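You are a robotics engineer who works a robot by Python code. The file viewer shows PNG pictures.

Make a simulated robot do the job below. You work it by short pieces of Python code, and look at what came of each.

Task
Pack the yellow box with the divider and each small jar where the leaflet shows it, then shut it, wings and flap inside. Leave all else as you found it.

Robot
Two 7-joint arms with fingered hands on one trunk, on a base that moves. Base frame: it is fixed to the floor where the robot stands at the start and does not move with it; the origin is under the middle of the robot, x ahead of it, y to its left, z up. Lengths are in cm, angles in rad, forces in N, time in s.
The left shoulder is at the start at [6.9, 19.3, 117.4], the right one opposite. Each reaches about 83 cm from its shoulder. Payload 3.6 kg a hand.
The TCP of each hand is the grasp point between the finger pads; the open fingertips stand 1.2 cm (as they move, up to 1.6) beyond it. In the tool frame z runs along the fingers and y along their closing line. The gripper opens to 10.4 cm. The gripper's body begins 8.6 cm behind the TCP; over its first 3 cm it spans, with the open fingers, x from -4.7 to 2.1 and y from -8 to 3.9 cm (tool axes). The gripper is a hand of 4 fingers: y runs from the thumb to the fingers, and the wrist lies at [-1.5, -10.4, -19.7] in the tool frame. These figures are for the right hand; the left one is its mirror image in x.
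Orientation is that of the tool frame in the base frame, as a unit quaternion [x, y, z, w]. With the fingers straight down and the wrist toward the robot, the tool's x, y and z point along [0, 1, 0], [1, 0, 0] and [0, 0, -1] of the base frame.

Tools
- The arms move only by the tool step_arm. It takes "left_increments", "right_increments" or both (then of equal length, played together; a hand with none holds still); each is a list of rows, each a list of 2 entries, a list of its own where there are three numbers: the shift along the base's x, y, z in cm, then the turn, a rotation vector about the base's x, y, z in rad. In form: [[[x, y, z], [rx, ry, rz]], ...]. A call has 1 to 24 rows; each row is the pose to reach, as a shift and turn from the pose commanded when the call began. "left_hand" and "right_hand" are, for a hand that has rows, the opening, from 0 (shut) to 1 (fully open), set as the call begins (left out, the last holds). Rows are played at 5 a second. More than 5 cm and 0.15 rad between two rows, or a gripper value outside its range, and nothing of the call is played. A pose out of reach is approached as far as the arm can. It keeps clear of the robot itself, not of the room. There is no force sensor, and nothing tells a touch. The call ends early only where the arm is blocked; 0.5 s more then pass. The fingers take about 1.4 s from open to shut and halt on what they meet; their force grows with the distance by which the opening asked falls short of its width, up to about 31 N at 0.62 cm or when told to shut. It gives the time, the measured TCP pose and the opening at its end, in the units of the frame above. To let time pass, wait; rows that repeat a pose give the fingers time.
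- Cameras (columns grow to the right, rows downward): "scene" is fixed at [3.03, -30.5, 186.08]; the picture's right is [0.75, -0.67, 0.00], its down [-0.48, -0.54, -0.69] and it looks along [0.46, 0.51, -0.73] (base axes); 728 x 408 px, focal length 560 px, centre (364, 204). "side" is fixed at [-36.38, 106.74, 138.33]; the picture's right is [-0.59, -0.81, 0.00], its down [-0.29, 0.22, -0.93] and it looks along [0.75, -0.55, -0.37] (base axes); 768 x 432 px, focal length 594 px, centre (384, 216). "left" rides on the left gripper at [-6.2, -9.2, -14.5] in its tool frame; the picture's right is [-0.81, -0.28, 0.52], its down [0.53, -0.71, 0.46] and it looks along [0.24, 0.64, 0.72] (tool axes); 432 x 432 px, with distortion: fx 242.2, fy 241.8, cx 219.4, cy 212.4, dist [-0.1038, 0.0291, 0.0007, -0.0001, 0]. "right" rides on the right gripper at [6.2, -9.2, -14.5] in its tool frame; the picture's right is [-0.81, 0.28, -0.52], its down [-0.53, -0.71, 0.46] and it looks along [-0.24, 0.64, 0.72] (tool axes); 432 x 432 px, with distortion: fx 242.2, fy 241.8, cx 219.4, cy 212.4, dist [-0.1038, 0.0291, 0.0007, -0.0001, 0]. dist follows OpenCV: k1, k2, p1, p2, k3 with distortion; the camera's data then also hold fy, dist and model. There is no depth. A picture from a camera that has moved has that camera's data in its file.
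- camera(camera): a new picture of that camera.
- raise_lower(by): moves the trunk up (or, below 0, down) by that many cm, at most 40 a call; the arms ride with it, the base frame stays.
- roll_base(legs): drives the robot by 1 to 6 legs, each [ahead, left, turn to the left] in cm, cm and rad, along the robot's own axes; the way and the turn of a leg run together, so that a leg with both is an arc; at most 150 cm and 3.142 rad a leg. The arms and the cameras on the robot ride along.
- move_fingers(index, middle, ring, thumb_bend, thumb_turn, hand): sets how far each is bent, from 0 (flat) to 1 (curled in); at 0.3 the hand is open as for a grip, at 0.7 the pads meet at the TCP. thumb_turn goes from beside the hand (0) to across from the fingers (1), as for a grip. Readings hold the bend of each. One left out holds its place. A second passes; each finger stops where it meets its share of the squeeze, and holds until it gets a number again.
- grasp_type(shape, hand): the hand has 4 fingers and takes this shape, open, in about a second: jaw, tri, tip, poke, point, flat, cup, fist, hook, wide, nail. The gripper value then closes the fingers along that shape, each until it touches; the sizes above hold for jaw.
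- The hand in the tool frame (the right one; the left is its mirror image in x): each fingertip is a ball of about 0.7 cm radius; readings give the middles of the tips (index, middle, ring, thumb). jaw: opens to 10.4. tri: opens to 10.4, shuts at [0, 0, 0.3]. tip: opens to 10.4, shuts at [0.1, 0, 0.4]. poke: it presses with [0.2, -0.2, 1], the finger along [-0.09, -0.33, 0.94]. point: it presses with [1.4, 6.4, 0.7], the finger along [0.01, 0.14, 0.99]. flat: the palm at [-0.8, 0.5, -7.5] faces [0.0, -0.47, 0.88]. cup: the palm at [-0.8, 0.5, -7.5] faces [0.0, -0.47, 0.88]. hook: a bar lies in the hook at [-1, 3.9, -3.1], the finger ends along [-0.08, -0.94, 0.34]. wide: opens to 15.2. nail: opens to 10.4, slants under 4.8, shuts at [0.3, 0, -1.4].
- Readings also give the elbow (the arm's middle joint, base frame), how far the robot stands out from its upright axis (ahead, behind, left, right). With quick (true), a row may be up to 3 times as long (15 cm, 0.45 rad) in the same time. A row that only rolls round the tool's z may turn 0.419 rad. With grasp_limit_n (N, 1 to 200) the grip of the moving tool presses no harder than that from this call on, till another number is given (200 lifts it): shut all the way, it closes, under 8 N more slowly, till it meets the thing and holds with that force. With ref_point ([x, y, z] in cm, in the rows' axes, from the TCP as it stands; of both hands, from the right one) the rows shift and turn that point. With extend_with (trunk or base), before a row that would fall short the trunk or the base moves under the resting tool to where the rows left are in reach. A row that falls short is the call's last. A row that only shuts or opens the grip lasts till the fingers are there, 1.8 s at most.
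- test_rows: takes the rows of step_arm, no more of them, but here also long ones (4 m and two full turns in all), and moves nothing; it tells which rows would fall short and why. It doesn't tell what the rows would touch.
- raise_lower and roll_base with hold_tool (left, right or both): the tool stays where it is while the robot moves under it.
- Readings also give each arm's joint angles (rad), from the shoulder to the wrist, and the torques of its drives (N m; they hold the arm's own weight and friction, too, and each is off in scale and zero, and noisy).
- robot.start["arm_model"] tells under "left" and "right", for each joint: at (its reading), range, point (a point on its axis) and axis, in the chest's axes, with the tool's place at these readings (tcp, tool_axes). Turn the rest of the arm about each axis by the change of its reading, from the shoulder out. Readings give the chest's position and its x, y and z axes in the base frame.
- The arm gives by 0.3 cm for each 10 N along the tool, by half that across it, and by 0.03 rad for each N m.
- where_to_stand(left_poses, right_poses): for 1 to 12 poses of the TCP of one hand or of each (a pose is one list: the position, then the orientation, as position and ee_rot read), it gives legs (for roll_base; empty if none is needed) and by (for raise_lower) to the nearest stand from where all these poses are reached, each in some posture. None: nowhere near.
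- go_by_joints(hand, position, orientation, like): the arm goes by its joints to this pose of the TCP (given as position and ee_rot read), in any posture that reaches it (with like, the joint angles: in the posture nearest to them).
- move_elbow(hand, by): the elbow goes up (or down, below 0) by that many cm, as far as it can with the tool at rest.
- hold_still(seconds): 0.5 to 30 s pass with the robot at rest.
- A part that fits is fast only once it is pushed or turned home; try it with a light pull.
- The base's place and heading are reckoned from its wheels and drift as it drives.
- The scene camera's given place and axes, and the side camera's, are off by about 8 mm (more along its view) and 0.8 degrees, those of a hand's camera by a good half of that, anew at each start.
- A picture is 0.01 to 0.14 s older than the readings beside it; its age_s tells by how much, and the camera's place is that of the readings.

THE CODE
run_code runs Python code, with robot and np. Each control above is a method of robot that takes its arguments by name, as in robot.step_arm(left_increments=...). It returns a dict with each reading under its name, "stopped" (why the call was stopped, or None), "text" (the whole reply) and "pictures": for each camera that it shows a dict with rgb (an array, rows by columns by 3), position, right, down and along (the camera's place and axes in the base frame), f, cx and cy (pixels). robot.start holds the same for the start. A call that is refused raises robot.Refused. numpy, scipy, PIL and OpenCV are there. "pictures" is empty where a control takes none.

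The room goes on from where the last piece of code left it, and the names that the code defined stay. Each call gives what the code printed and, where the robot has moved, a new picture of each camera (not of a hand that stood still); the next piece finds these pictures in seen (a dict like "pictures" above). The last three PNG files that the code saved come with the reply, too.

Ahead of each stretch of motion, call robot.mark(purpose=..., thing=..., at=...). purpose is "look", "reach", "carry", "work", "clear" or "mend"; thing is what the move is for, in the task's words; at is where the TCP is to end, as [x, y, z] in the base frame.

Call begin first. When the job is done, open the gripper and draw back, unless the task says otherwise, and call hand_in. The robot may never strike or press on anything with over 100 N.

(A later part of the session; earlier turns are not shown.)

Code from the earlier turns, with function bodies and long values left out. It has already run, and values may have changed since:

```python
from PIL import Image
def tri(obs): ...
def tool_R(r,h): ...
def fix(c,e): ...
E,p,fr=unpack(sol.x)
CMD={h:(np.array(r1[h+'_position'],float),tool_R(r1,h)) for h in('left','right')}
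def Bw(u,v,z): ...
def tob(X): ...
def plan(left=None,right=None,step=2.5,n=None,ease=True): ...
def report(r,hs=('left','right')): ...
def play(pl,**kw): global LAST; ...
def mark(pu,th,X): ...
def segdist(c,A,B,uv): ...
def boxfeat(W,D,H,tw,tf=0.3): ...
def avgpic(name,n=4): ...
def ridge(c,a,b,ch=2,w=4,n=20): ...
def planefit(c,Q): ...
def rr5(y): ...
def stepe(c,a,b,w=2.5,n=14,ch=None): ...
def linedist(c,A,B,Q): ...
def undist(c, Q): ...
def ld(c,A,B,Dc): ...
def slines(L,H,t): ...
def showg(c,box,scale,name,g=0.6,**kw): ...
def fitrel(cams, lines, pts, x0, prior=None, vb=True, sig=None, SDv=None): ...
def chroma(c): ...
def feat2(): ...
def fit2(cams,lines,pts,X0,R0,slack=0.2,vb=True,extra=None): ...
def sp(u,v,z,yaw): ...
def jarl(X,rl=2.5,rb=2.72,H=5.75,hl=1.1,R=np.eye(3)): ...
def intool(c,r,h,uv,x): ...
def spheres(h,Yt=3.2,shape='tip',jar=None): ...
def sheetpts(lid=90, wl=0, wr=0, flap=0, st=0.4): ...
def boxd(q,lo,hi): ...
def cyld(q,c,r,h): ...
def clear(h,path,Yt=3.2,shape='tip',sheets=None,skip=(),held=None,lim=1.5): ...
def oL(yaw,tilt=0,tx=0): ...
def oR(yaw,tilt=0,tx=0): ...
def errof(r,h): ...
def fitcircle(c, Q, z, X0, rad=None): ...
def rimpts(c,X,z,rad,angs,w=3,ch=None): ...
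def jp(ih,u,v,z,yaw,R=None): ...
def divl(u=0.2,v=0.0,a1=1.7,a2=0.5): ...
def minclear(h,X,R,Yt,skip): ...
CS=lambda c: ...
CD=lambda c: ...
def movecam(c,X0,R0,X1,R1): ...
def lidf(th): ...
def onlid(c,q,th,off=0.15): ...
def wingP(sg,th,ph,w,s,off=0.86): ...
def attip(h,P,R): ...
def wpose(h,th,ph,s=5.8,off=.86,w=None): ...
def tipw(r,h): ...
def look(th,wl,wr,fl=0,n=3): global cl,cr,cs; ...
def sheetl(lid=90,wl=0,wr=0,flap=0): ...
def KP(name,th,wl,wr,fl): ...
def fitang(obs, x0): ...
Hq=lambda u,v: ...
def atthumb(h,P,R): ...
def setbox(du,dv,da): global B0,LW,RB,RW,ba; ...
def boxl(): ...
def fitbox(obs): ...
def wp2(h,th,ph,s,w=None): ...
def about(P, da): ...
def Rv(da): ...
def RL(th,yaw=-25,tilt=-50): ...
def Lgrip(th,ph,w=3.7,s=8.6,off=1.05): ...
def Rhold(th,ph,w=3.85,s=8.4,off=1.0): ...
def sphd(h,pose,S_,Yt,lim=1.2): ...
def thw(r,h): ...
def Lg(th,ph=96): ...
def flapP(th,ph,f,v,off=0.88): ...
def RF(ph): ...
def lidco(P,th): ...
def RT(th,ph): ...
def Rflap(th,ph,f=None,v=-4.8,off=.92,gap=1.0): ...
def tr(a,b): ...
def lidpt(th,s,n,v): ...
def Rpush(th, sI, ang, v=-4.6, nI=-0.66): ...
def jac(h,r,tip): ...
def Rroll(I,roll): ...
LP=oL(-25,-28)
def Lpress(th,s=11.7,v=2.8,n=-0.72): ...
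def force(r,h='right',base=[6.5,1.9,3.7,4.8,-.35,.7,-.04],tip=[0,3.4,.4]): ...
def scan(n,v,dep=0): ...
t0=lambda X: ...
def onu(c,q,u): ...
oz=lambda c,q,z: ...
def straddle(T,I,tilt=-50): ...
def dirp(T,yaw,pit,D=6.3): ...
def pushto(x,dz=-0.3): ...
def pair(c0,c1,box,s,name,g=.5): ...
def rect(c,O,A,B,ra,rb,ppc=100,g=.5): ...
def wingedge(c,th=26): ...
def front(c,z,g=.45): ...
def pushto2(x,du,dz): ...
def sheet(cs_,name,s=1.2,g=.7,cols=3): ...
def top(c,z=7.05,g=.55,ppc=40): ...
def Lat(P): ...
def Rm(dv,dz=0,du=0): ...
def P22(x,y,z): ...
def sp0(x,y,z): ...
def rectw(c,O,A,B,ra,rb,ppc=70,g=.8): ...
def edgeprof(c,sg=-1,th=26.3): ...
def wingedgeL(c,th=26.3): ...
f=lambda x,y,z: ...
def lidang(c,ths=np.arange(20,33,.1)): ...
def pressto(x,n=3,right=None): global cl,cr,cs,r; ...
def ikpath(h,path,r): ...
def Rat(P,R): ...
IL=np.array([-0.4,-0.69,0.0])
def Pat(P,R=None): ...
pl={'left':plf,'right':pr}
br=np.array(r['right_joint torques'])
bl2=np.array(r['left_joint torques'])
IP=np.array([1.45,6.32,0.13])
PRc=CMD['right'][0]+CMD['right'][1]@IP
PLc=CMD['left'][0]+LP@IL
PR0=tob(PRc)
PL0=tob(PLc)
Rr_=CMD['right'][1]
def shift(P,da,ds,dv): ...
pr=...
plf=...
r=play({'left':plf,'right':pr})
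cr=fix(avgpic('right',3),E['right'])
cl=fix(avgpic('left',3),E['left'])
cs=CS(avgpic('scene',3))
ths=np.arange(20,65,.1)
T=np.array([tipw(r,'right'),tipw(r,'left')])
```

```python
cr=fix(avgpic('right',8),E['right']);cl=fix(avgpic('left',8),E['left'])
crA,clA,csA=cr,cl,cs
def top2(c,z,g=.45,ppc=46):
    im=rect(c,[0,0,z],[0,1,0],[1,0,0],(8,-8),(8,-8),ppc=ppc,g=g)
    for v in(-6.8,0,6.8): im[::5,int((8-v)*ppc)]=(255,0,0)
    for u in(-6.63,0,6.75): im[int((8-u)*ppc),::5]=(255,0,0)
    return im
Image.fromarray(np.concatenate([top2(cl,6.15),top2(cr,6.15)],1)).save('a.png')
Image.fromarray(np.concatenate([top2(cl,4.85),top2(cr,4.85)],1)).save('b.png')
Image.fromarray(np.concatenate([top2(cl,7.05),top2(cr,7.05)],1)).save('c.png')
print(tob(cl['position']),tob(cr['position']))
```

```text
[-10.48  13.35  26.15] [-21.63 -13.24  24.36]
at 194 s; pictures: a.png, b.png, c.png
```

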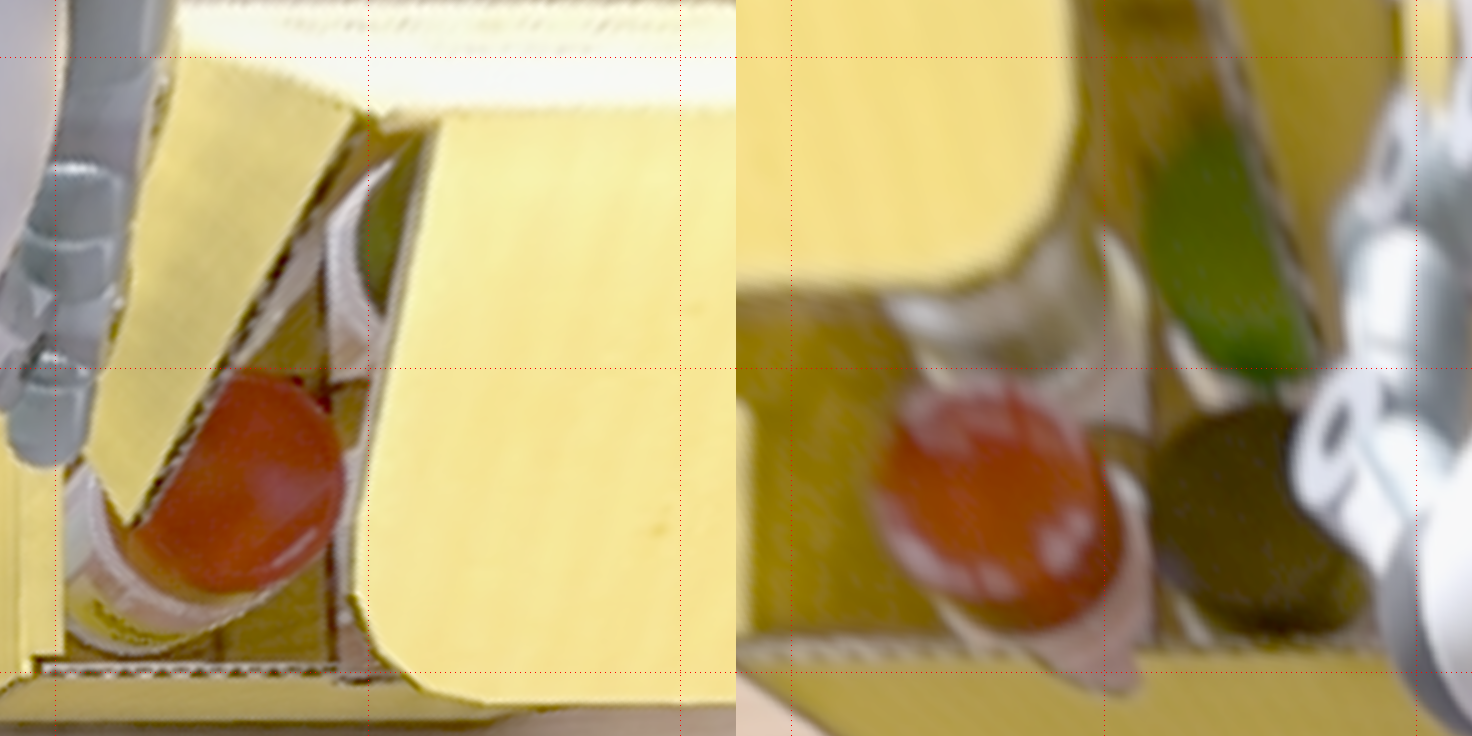

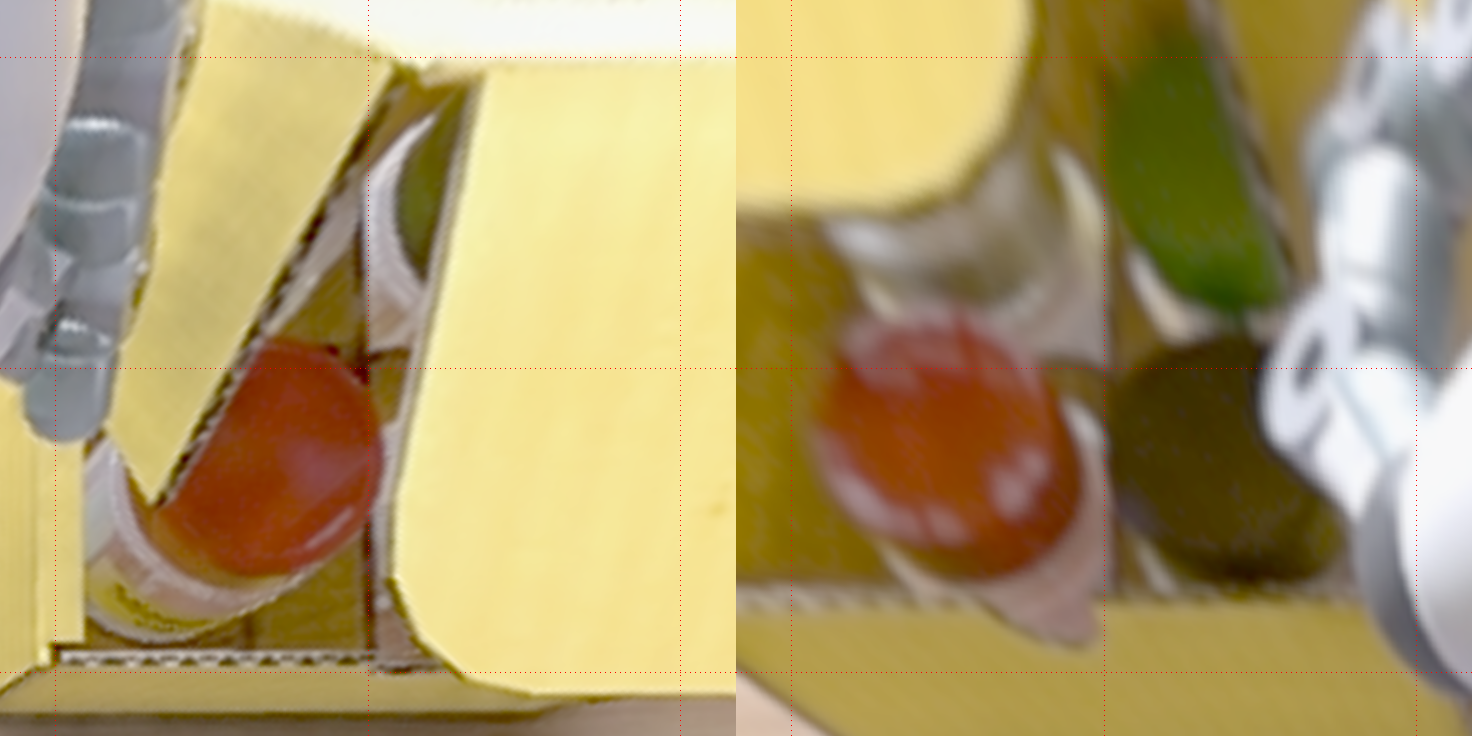

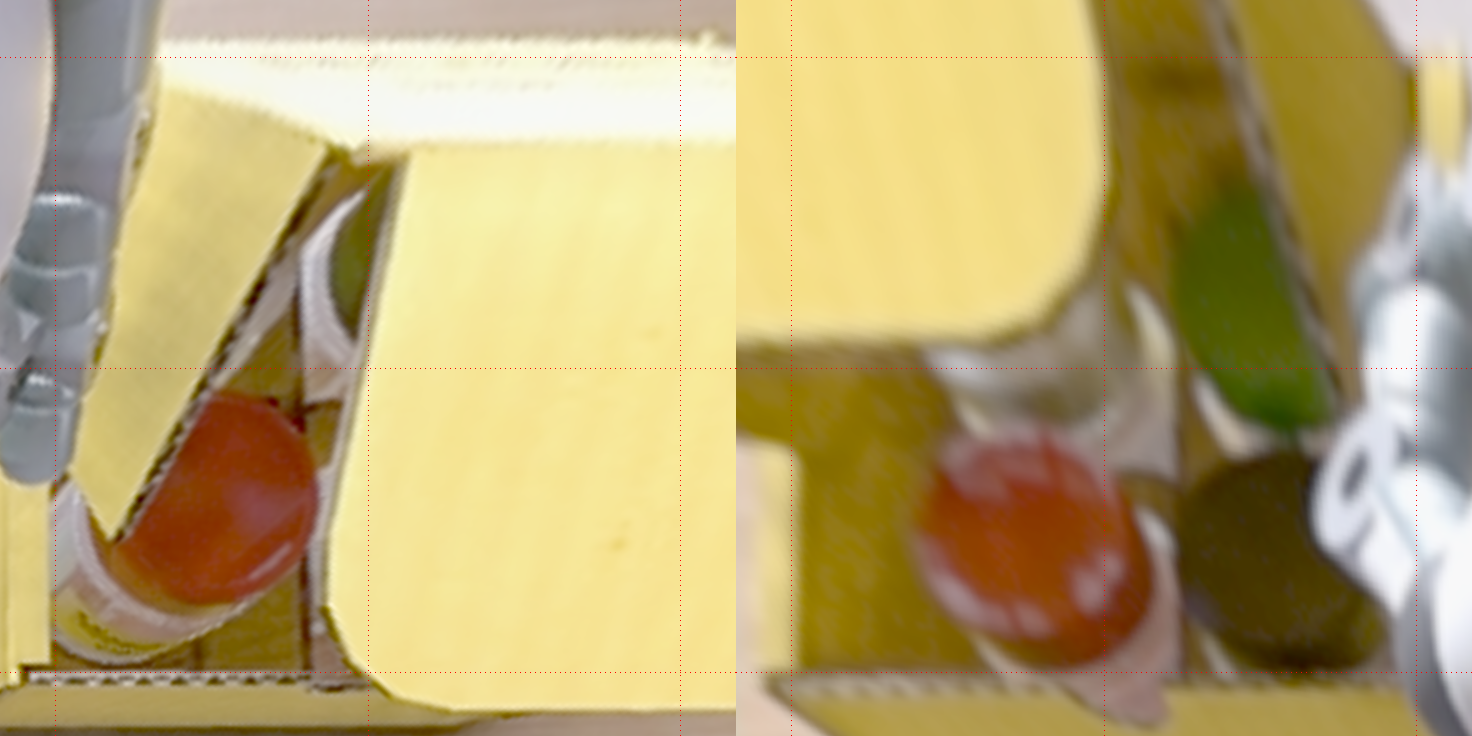

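```python
Xr_=np.array(r['right_position']);Rr2=tool_R(r,'right')
for nm,a,b in(('thumb tip',(645,300),(915,200)),('thumb IP',(615,368),(965,255)),('iPIP',(712,215),(890,122))):
    X=tri([(cr,np.array([40+a[0]/3.4,110+a[1]/3.4])),(cl,np.array([130+b[0]/3.4,100+b[1]/3.4]))]);X=X[0] if isinstance(X,tuple) else X
    print(nm,Rr2.T@(X-Xr_))
_sph=spheres
def spheres(h,Yt=3.2,shape='tip',jar=None):
    if shape!='point': return _sph(h,Yt,shape,jar)
    S_=[('itip',(1.35,6.15,.03),.72),('iDIP',(1.3,6.7,-1.34),.85),('imid',(1.25,6.5,-2.5),.75),('iPIP',(1.2,6.3,-3.7),.95),('iP',(1.1,4.6,-5.6),.9),('iMCP',(1,2.9,-7.5),1.2),('ttip',(1.77,3.16,-2.62),.8),('tIP',(1.3,1.0,-2.3),1.05),('tMP',(.8,-1.6,-4),1.3),('tbase',(0,-2.5,-7),1.9),('mPIP',(-1.1,1.4,-3.3),.95),('rPIP',(-2.9,1.2,-3.6),.95),('mMCP',(-1.2,3.1,-7.6),1.1),('rMCP',(-3.4,2.7,-7.9),1.1)]
    return [(n,np.array(c),rr) for n,c,rr in S_]+[s for s in _sph(h,Yt,'tip') if s[0] in('palm','wbase','drum','cam','camarm')]
JP={k:Bw(*v,0.3) for k,v in dict(red=(-2.45,2.75),black=(-2.97,-2.95),white=(3.2,3.1),green=(3.0,-3.1)).items()}
IP=np.array([1.35,6.15,.03]);R2=oR(-19,-52)
way=[Pat((-5.9,-8.3,9.6),Rr_),Pat((-6.9,-6.8,8.7),oR(-14,-52)),Pat((-6.6,-3.0,8.5),R2),Pat((-6.0,-0.3,8.0),R2),Pat((-5.75,1.5,6.6),R2),Pat((-5.72,2.5,5.6),R2)]
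pr=plan(right=way,n=10)['right']
S44=sheetpts(44,88,88,80)
for p in pr+[Pat((-4.8,2.55,5.6),R2)]:
    print(tob(p[0]+p[1]@IP),end=' ');clear('right',[p],shape='point',sheets=S44,lim=.8)
ikpath('right',pr,r)
```

```text
thumb tip [ 1.97  3.13 -2.55]
thumb IP [ 1.88  1.31 -2.07]
iPIP [ 1.72  5.19 -4.09]
[-5.15 -8.32 10.16] right {}
[-6.12 -8.25  9.43] right {}
[-6.89 -7.    8.74] right {}
[-6.82 -5.61  8.61] right {}
[-6.69 -3.98  8.56] right {'wallF': (0.79, 'itip', 0)}
[-6.49 -2.33  8.43] right {'flap': (0.74, 'iP', 0), 'wallF': (0.67, 'itip', 0)}
[-6.07 -0.67  8.11] right {'flap': (0.65, 'iP', 0), 'wallF': (0.49, 'itip', 0)}
[-5.85  0.65  7.39] right {'wallF': (0.15, 'itip', 0)}
[-5.74  1.7   6.42] right {'wallF': (0.19, 'itip', 0), 'red': (0.17, 'itip', 0)}
[-5.72  2.5   5.6 ] right {'wallF': (-0.22, 'iPIP', 0), 'red': (-0.04, 'itip', 0)}
[-4.8   2.55  5.6 ] right {'wallF': (0.29, 'iPIP', 0), 'red': (-0.96, 'itip', 0)}
[ 0.62  0.7  -1.02  2.49 -0.14 -1.02  1.83] e 0.0 elbow [ 29.6 -29.5  92.5]
[ 0.58  0.7  -1.04  2.49 -0.19 -1.01  1.84] e 0.0 elbow [ 28.4 -29.4  92.3]
[ 0.54  0.63 -1.07  2.47 -0.29 -1.04  1.84] e 0.0 elbow [ 27.4 -27.6  90.9]
[ 0.52  0.55 -1.09  2.44 -0.35 -1.1   1.84] e 0.0 elbow [ 27.  -25.3  89.6]
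[ 0.51  0.46 -1.12  2.4  -0.42 -1.15  1.83] e 0.0 elbow [ 26.7 -22.6  88.4]
[ 0.51  0.38 -1.14  2.36 -0.47 -1.18  1.83] e 0.0 elbow [ 26.7 -20.3  87.5]
[ 0.52  0.32 -1.16  2.31 -0.48 -1.18  1.82] e 0.0 elbow [ 27.  -18.6  87.1]
[ 0.53  0.28 -1.17  2.25 -0.5  -1.17  1.83] e 0.0 elbow [ 27.1 -17.4  86.8]
[ 0.53  0.26 -1.18  2.2  -0.52 -1.14  1.85] e 0.0 elbow [ 27.  -16.6  86.7]
[ 0.52  0.24 -1.19  2.16 -0.54 -1.12  1.87] e 0.0 elbow [ 26.9 -16.   86.6]
at 194 s; pictures: none, as the robot has not moved
```

```python
R2=oR(-13,-52)
way=[Pat((-5.9,-8.3,9.6),Rr_),Pat((-6.8,-6.8,8.7),R2),Pat((-6.4,-3.0,8.5),R2),Pat((-5.85,-0.3,8.0),R2),Pat((-5.68,1.5,6.7),R2),Pat((-5.65,2.4,5.7),R2)]
pr=plan(right=way,n=9)['right']+[Pat((-5.3,2.45,5.65),R2),Pat((-5.0,2.5,5.65),R2),Pat((-4.85,2.5,5.65),R2)]
mark('mend','red jar and divider',pr[-1][0])
r=play({'right':pr})
print('tip',tob(tipw(r,'right')))
cr=fix(avgpic('right',4),E['right']);cl=fix(avgpic('left',4),E['left']);cs=CS(avgpic('scene',3))
print(lidang(cs,ths),lidang(cl,ths))
Image.fromarray(np.concatenate([top2(clA,4.85),top2(cl,4.85)],1)).save('a.png')
showg(cr,(60,110,360,380),3.4,'b.png',g=.5,lines=boxl())
Image.fromarray(np.concatenate([top(csA),top(cs)],1)).save('c.png')
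```

```text
t 196.8 stopped None
right [51.39 22.87 83.61] box [-11.11   3.15   4.64] err [-0.08  0.1   0.03] [-0.02 -0.27  0.07] gap 9.59 q [ 0.6   0.3  -1.17  2.17 -0.39 -1.05  1.81] elb [29.53, -17.96, 86.98]
   tips [[1.3, 5.89, 0.08], [-1.05, -0.71, -5.82], [-2.47, -1.01, -6.29], [1.77, 3.16, -2.62]] bend [0.32, 1.0, 1.0, 0.98, 0.87] tq [5.76, -2.42, 3.19, 4.94, -0.72, 0.39, 0.0]
tip [-5.18  2.68  5.64]
44.3 43.9
at 197 s; pictures: scene, right, side, a.png, b.png, c.png
```

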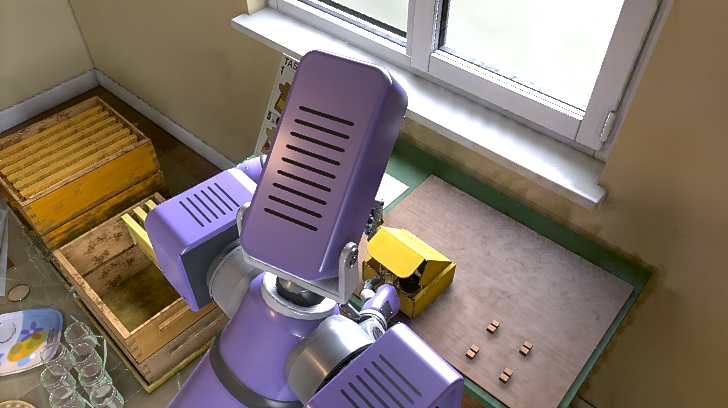

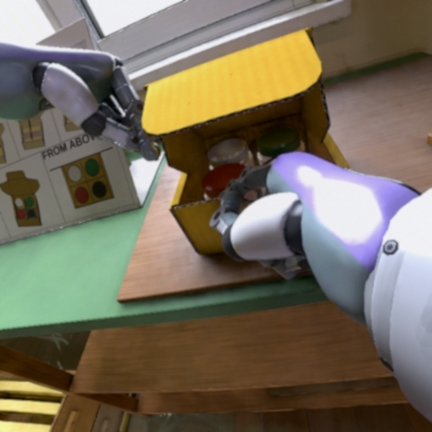

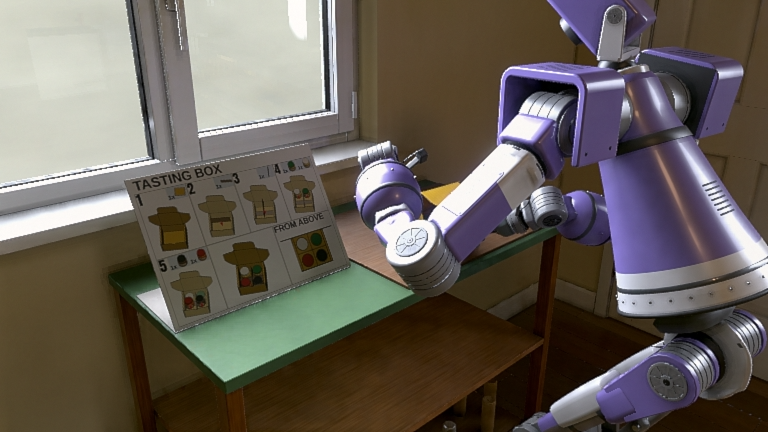

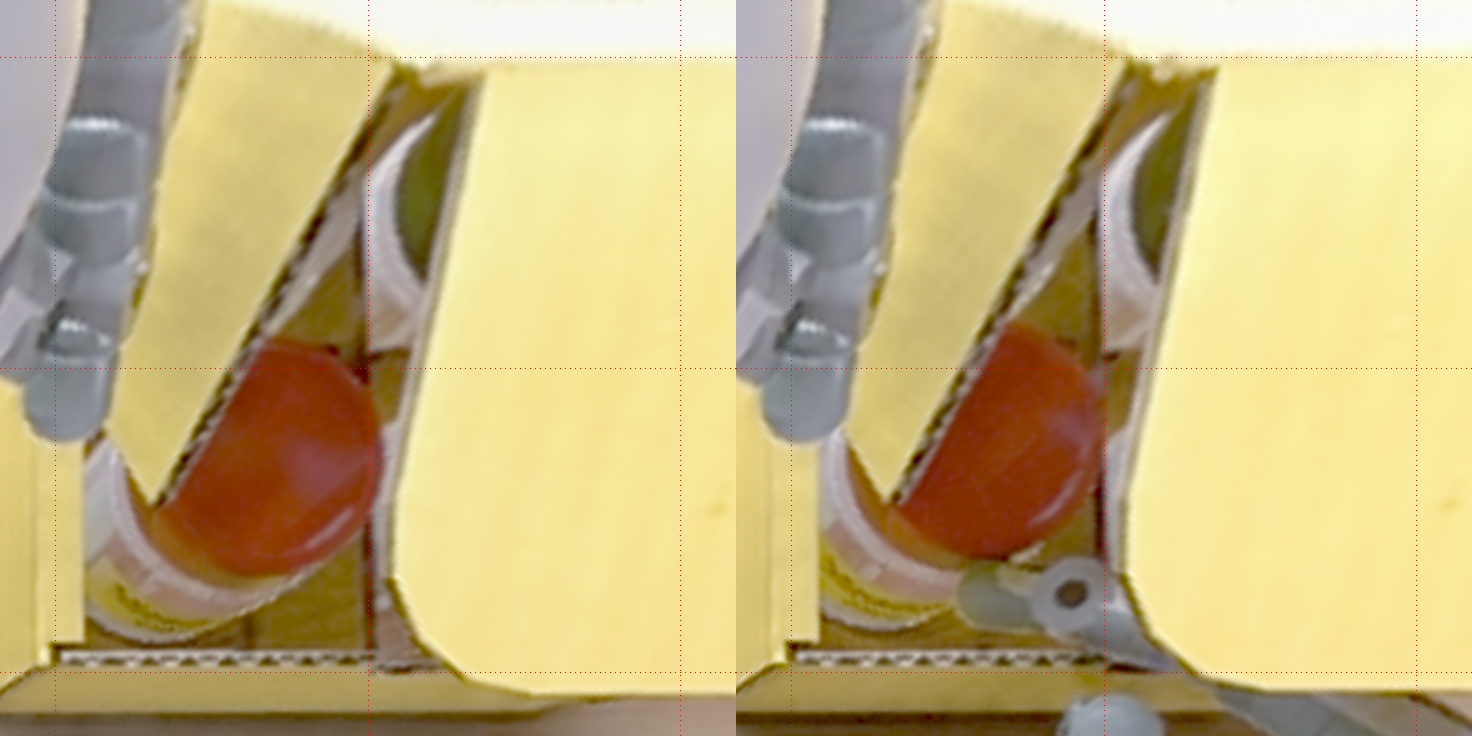

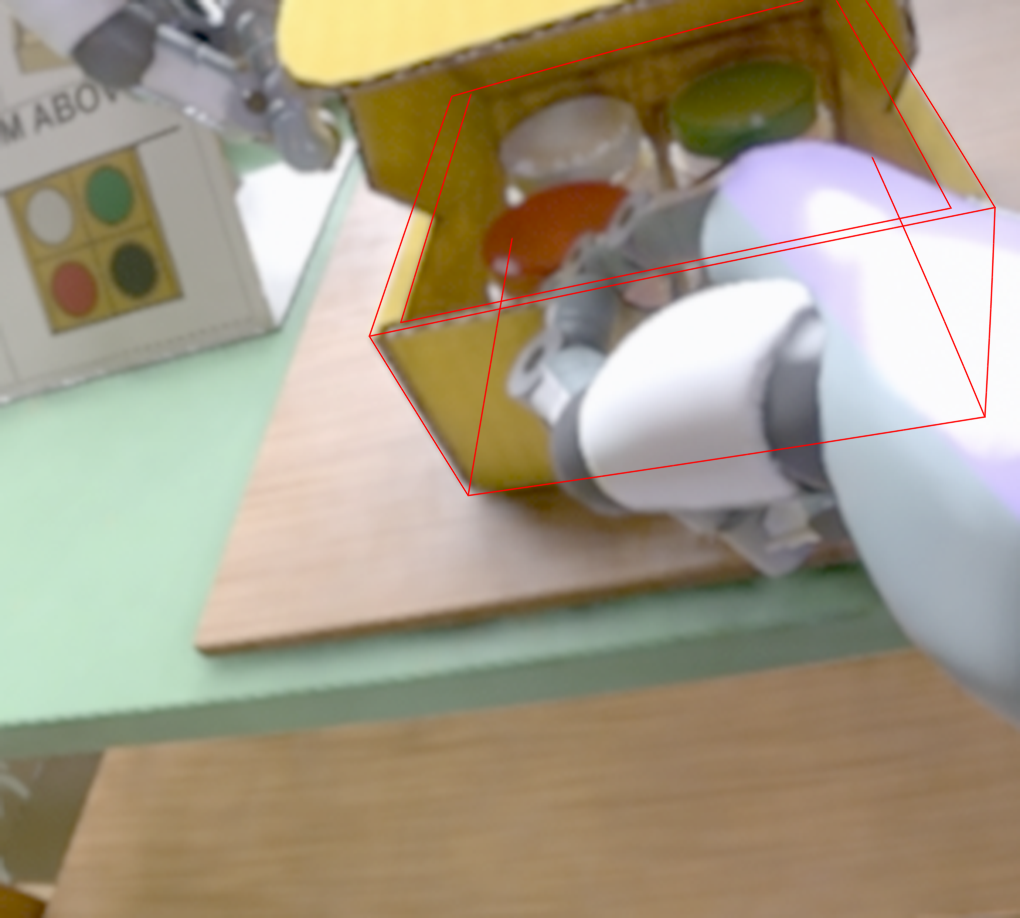

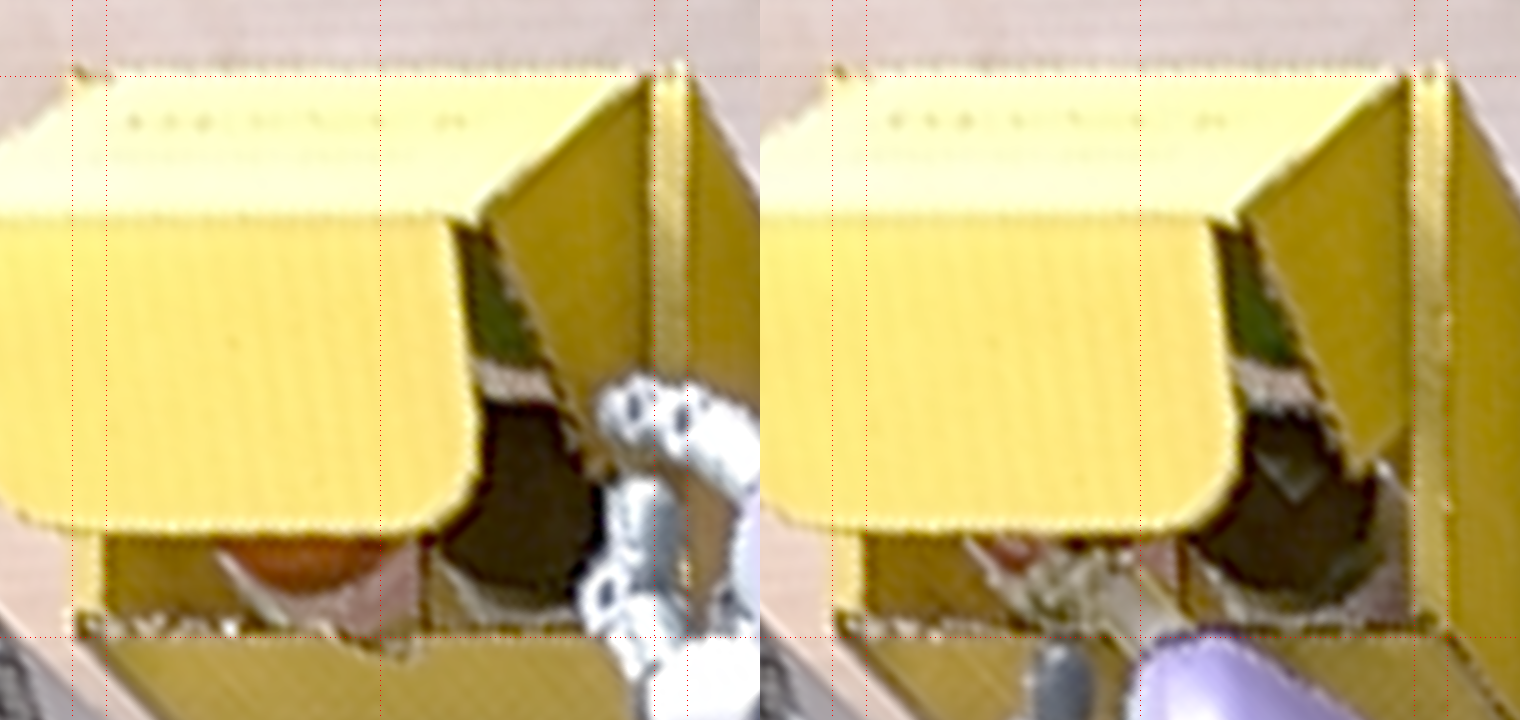

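```python
cr=fix(avgpic('right',12),E['right']);cl=fix(avgpic('left',10),E['left']);cs=CS(avgpic('scene',10))
crB,clB,csB=cr,cl,cs
def enh(im,lo=2,hi=70):
    g=im.astype(float);a,b=np.percentile(g,lo),np.percentile(g,hi)
    return np.uint8(np.clip((g-a)/(b-a),0,1)*255)
Image.fromarray(np.concatenate([enh(top2(cr,4.85,g=.7)),enh(top2(cr,6.15,g=.7))],1)).save('a.png')
Image.fromarray(np.concatenate([top2(csA,6.15,g=.5),top2(cs,6.15,g=.5)],1)).save('b.png')
Image.fromarray(np.concatenate([top2(clA,6.15,g=.5),top2(cl,6.15,g=.5)],1)).save('c.png')
print(tob(cr['position']))
```

```text
[-22.58  -2.3   19.04]
at 197 s; pictures: a.png, b.png, c.png
```

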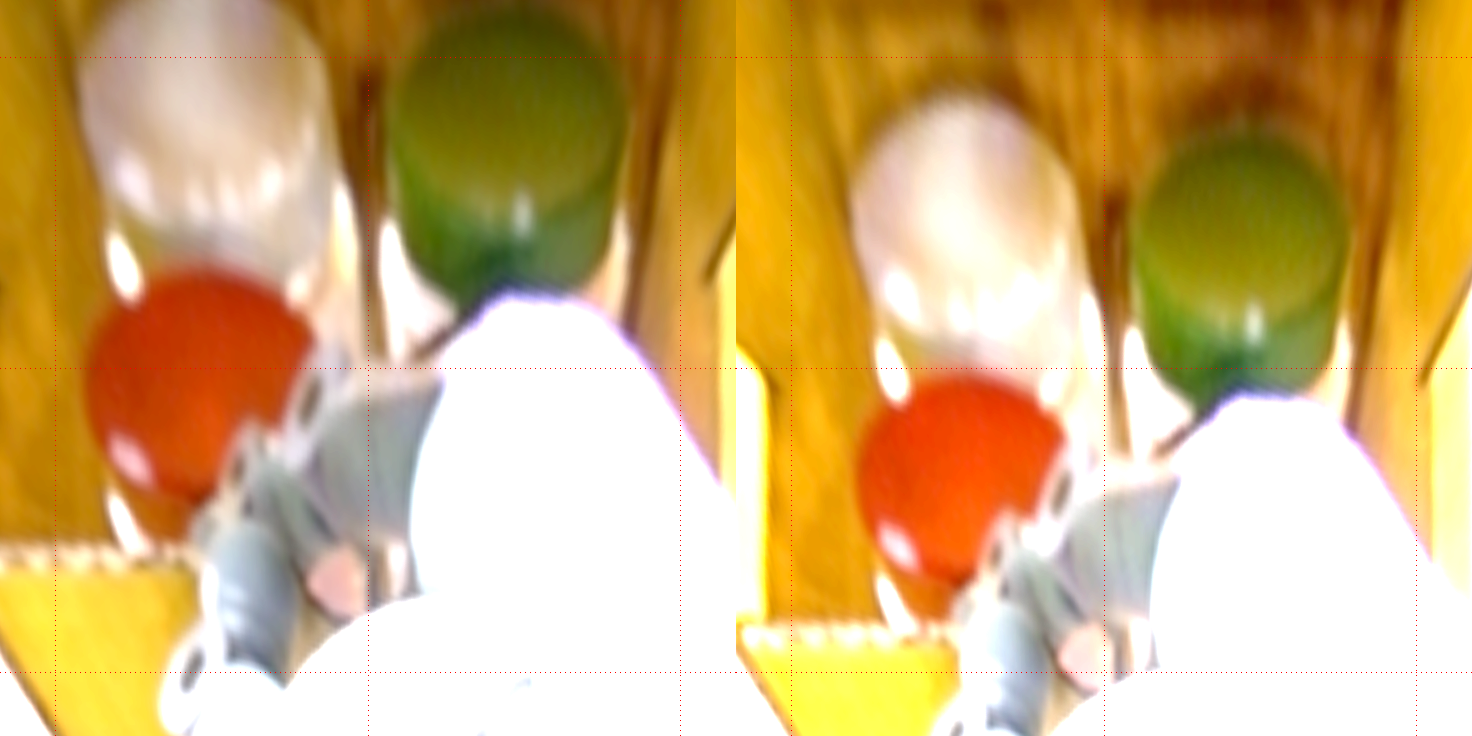

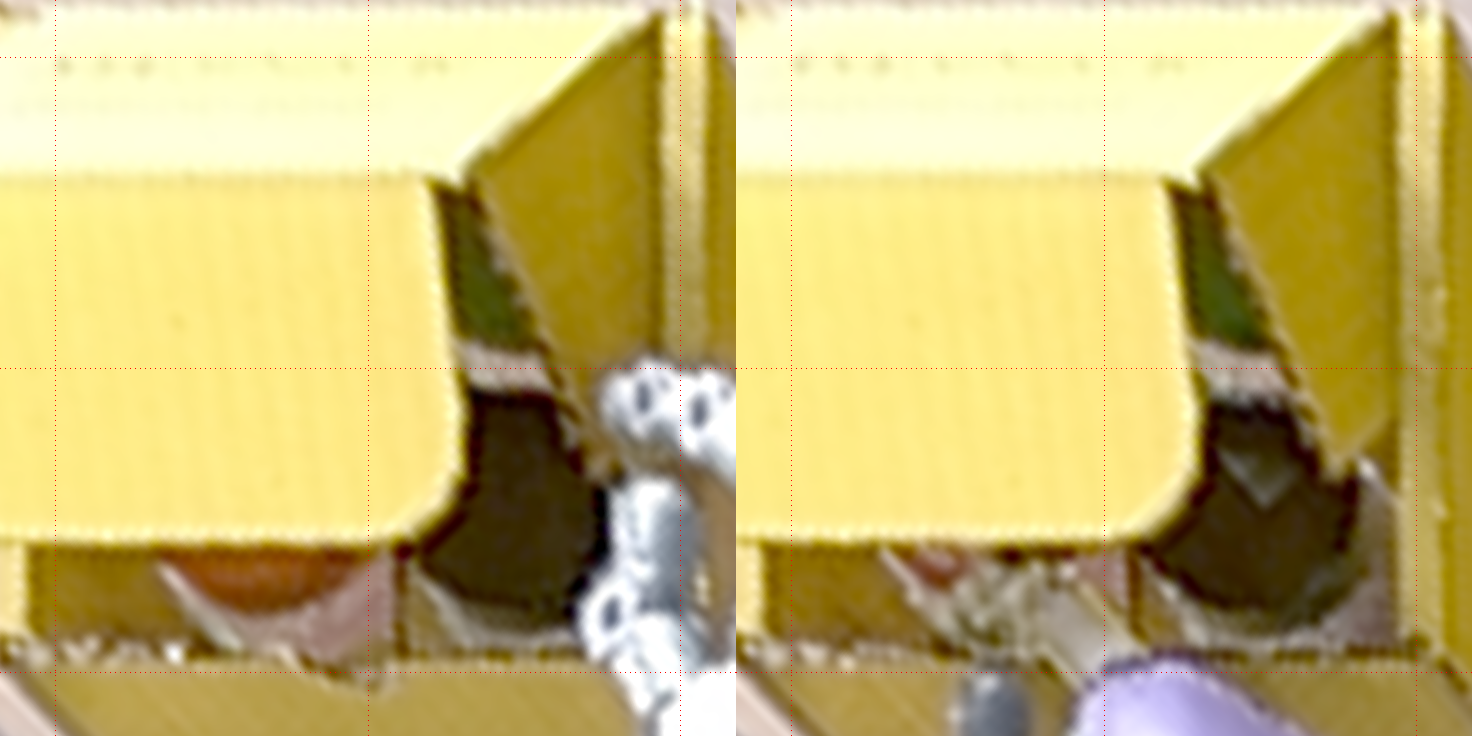

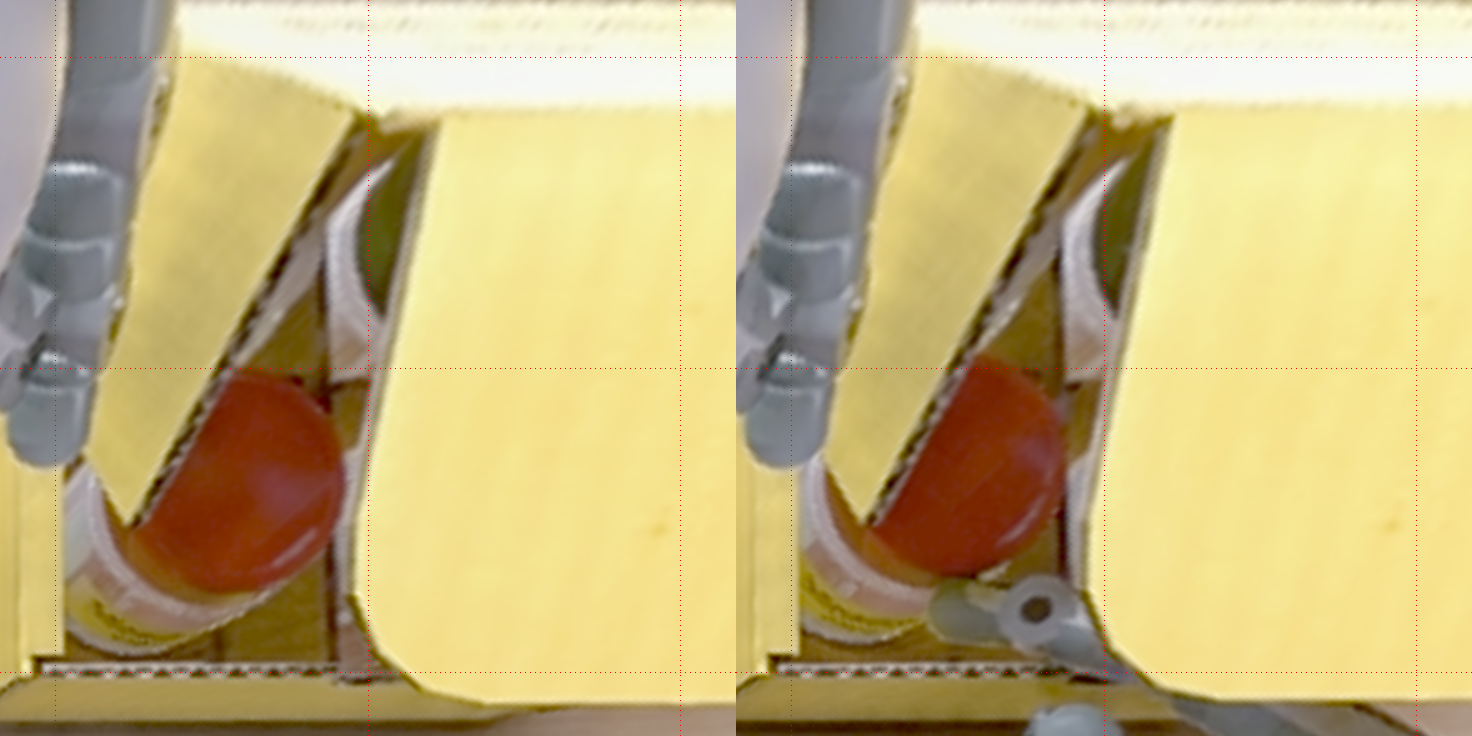

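```python
pr=[Pat((-4.68,2.55,5.62),R2),Pat((-4.57,2.6,5.6),R2)]
mark('mend','red jar and divider',pr[-1][0])
r=play({'right':pr})
print('tip',tob(tipw(r,'right')))
cr=fix(avgpic('right',6),E['right']);cl=fix(avgpic('left',6),E['left']);cs=CS(avgpic('scene',6))
Image.fromarray(np.concatenate([top2(crB,6.15,g=.5),top2(cr,6.15,g=.5)],1)).save('a.png')
Image.fromarray(np.concatenate([top2(csB,6.15,g=.5),top2(cs,6.15,g=.5)],1)).save('b.png')
Image.fromarray(np.concatenate([top2(clB,6.15,g=.5),top2(cl,6.15,g=.5)],1)).save('c.png')
```

```text
t 197.8 stopped None
right [51.52 23.09 83.53] box [-10.96   3.36   4.56] err [-0.22  0.2   0.  ] [-0.01 -0.13  0.14] gap 0.0 q [ 0.6   0.3  -1.17  2.16 -0.38 -1.05  1.81] elb [29.28, -17.71, 86.89]
   tips [[1.33, 6.15, 0.03], [-1.05, -0.71, -5.82], [-2.47, -1.01, -6.29], [1.77, 3.16, -2.62]] bend [0.29, 1.0, 1.0, 0.98, 0.87] tq [6.39, -1.83, 3.77, 5.41, -1.03, 0.34, 0.02]
tip [-4.78  2.82  5.6 ]
at 198 s; pictures: scene, right, side, a.png, b.png, c.png
```

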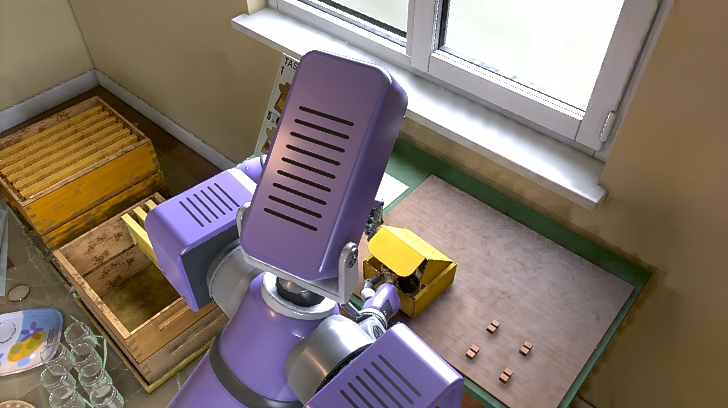

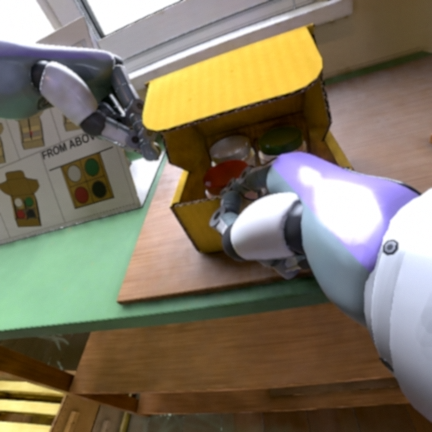

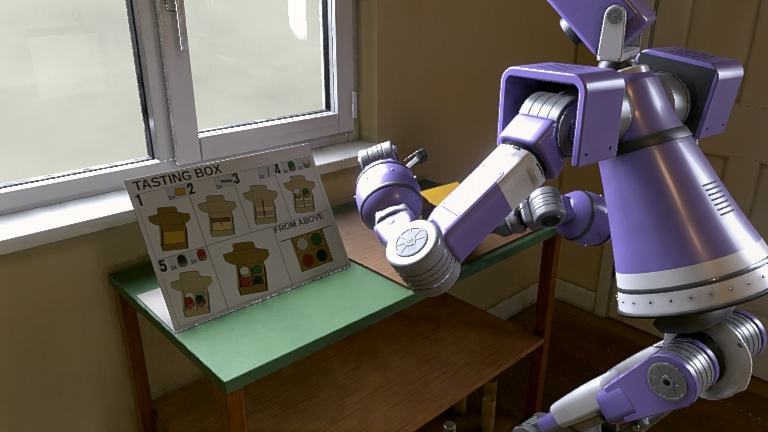

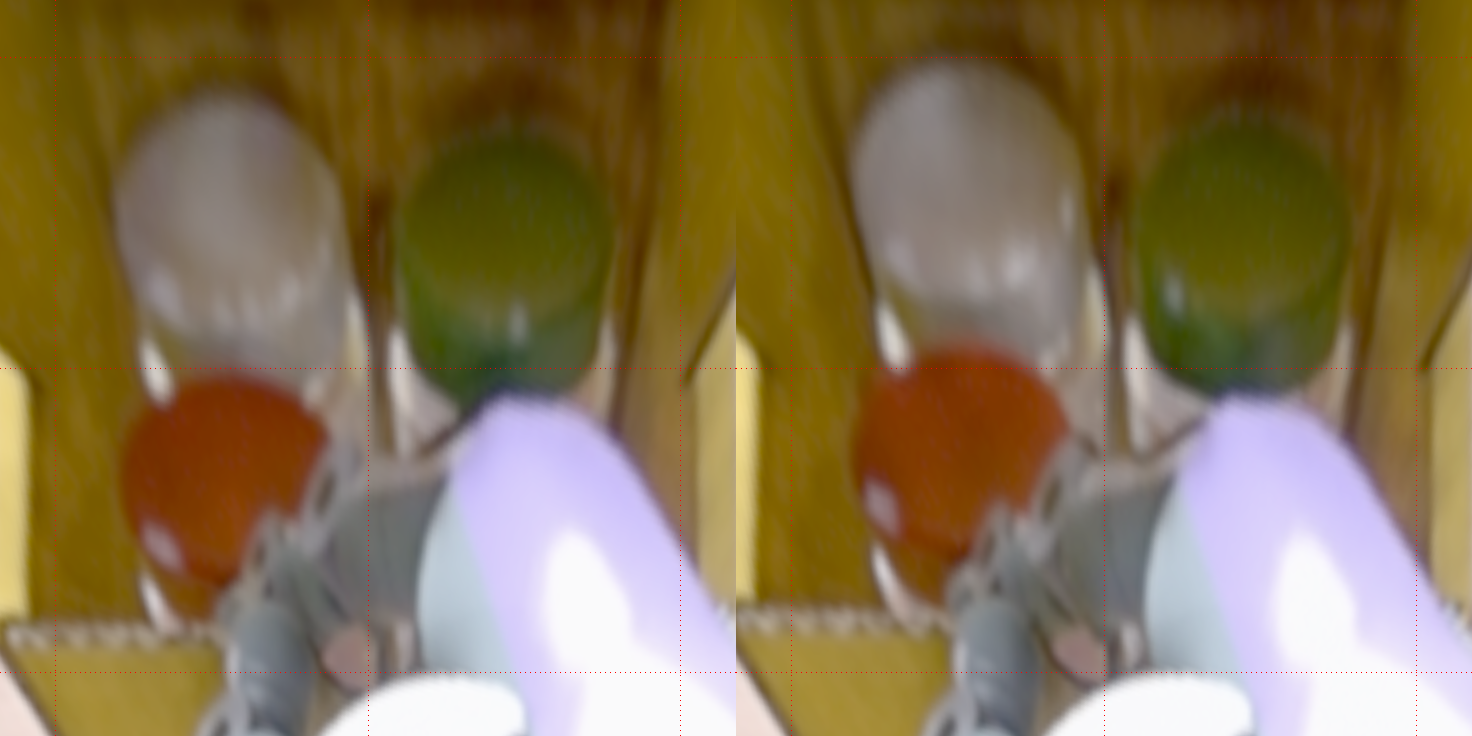

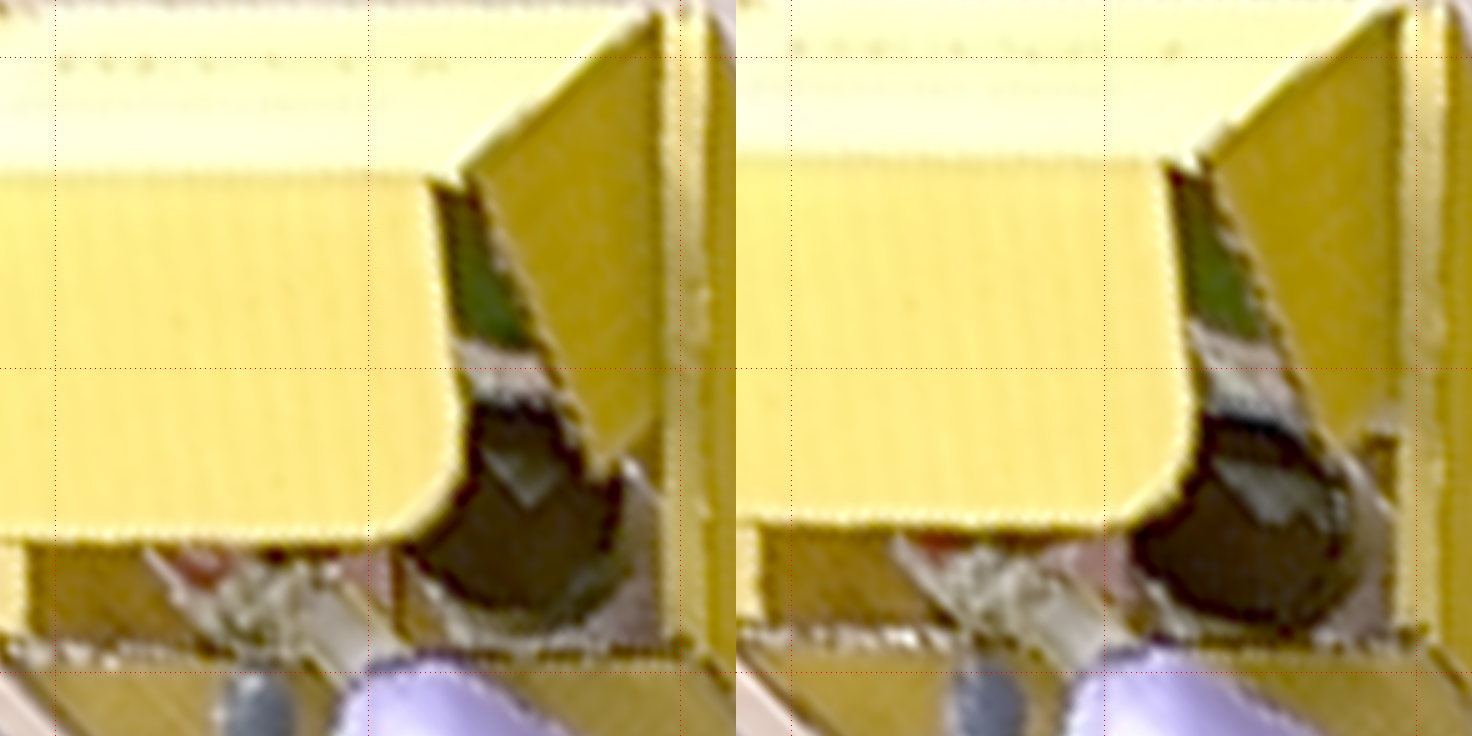

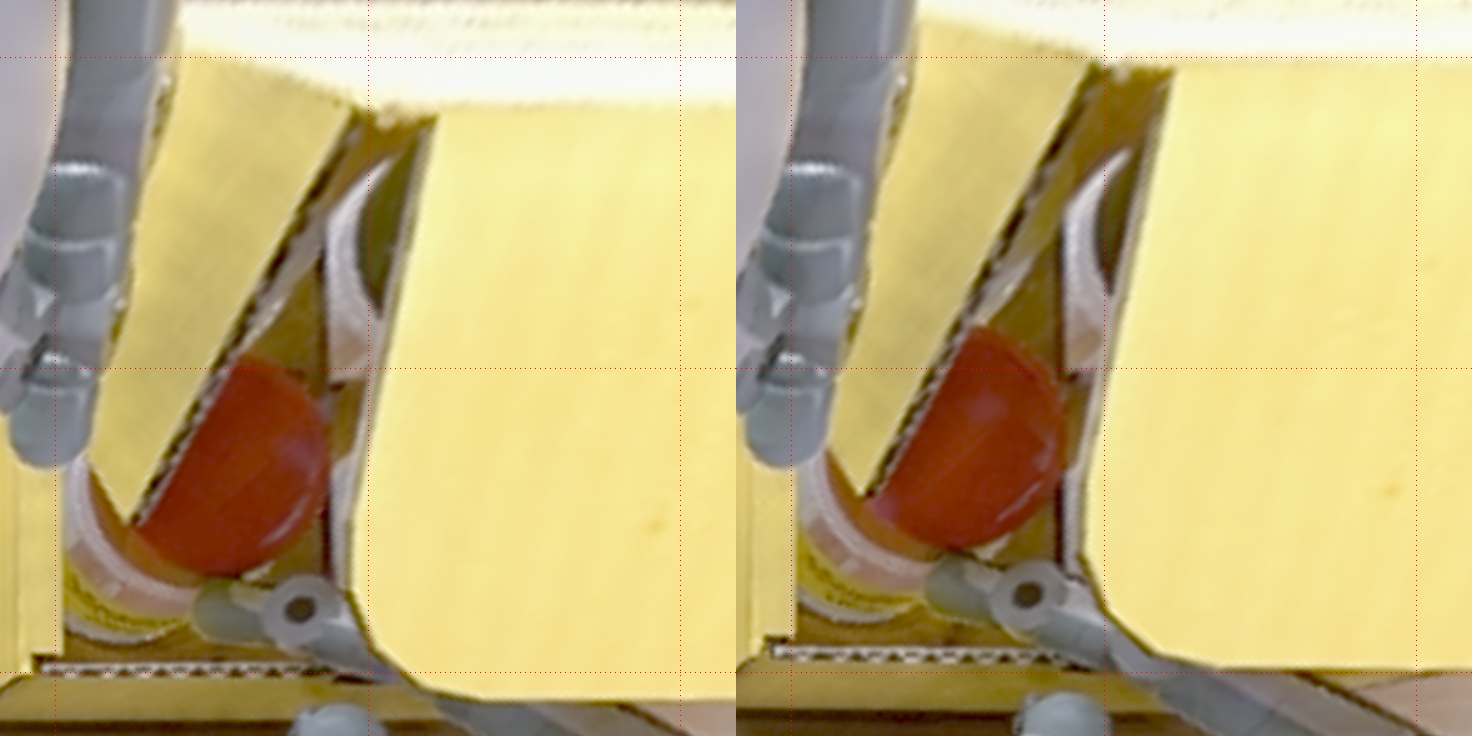

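```python
setbox(0.28,0,-0.5)
print(tob(CMD['right'][0]+R2@IP))
R3=oR(-22,-52)
way=[Pat((-5.5,2.2,6.0),R2),Pat((-5.7,1.2,6.9),R2),Pat((-6.0,0.0,8.3),R2),Pat((-8.0,-0.8,9.0),R3),Pat((-10.3,-1.2,9.3),R3)]
pr=plan(right=way,n=6)['right']
for p in pr:
    print(tob(p[0]+p[1]@IP),end=' ');clear('right',[p],shape='point',sheets=S44,lim=.6)
ikpath('right',pr[-2:],r)
mark('clear','red jar',pr[-1][0])
r=play({'right':pr})
print('tip',tob(tipw(r,'right')))
cr=fix(avgpic('right',6),E['right']);cl=fix(avgpic('left',6),E['left']);cs=CS(avgpic('scene',8))
crC,clC,csC=cr,cl,cs
print(lidang(cs,ths),lidang(cl,ths))
showg(cr,(100,90,320,290),4.6,'a.png',g=.5)
Image.fromarray(np.concatenate([top2(cs,6.15,g=.5),top2(cr,6.15,g=.5)],1)).save('b.png')
Image.fromarray(np.concatenate([top2(cl,4.85,g=.5),top2(cl,7.05,g=.5)],1)).save('c.png')
```

```text
[-4.87  2.56  5.6 ]
[-5.61  1.74  6.41] right {'wallF': (0.32, 'itip', 0), 'red': (-0.22, 'itip', 0)}
[-5.89  0.24  7.93] right {'flap': (0.51, 'iP', 0), 'wallF': (0.44, 'itip', 0)}
[-6.41 -0.28  8.61] right {'flap': (0.37, 'iP', 0)}
[-7.38 -0.62  8.87] right {'flap': (0.57, 'iPIP', 0)}
[-8.68 -0.86  9.12] right {}
[-10.3  -1.2   9.3] right {}
[ 0.45  0.28 -1.2   2.35 -0.62 -1.26  1.83] e 0.0 elbow [ 24.5 -17.1  86.7]
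[ 0.41  0.29 -1.23  2.38 -0.67 -1.27  1.84] e 0.0 elbow [ 23.3 -17.6  86.8]
t 199.5 stopped None
right [46.71 20.16 87.31] box [-16.23   0.59   8.34] err [0.08 0.28 0.08] [-0.1  -0.13  0.19] gap 9.6 q [ 0.41  0.29 -1.24  2.37 -0.68 -1.27  1.84] elb [23.65, -17.79, 86.87]
   tips [[1.34, 6.3, -0.06], [-1.05, -0.71, -5.82], [-2.47, -1.01, -6.29], [1.77, 3.16, -2.62]] bend [0.29, 1.0, 1.0, 0.98, 0.87] tq [2.51, -2.65, 0.68, 5.29, -0.61, 0.81, 0.03]
tip [-10.09  -1.03   9.45]
45.1 44.5
at 199 s; pictures: scene, right, side, a.png, b.png, c.png
```

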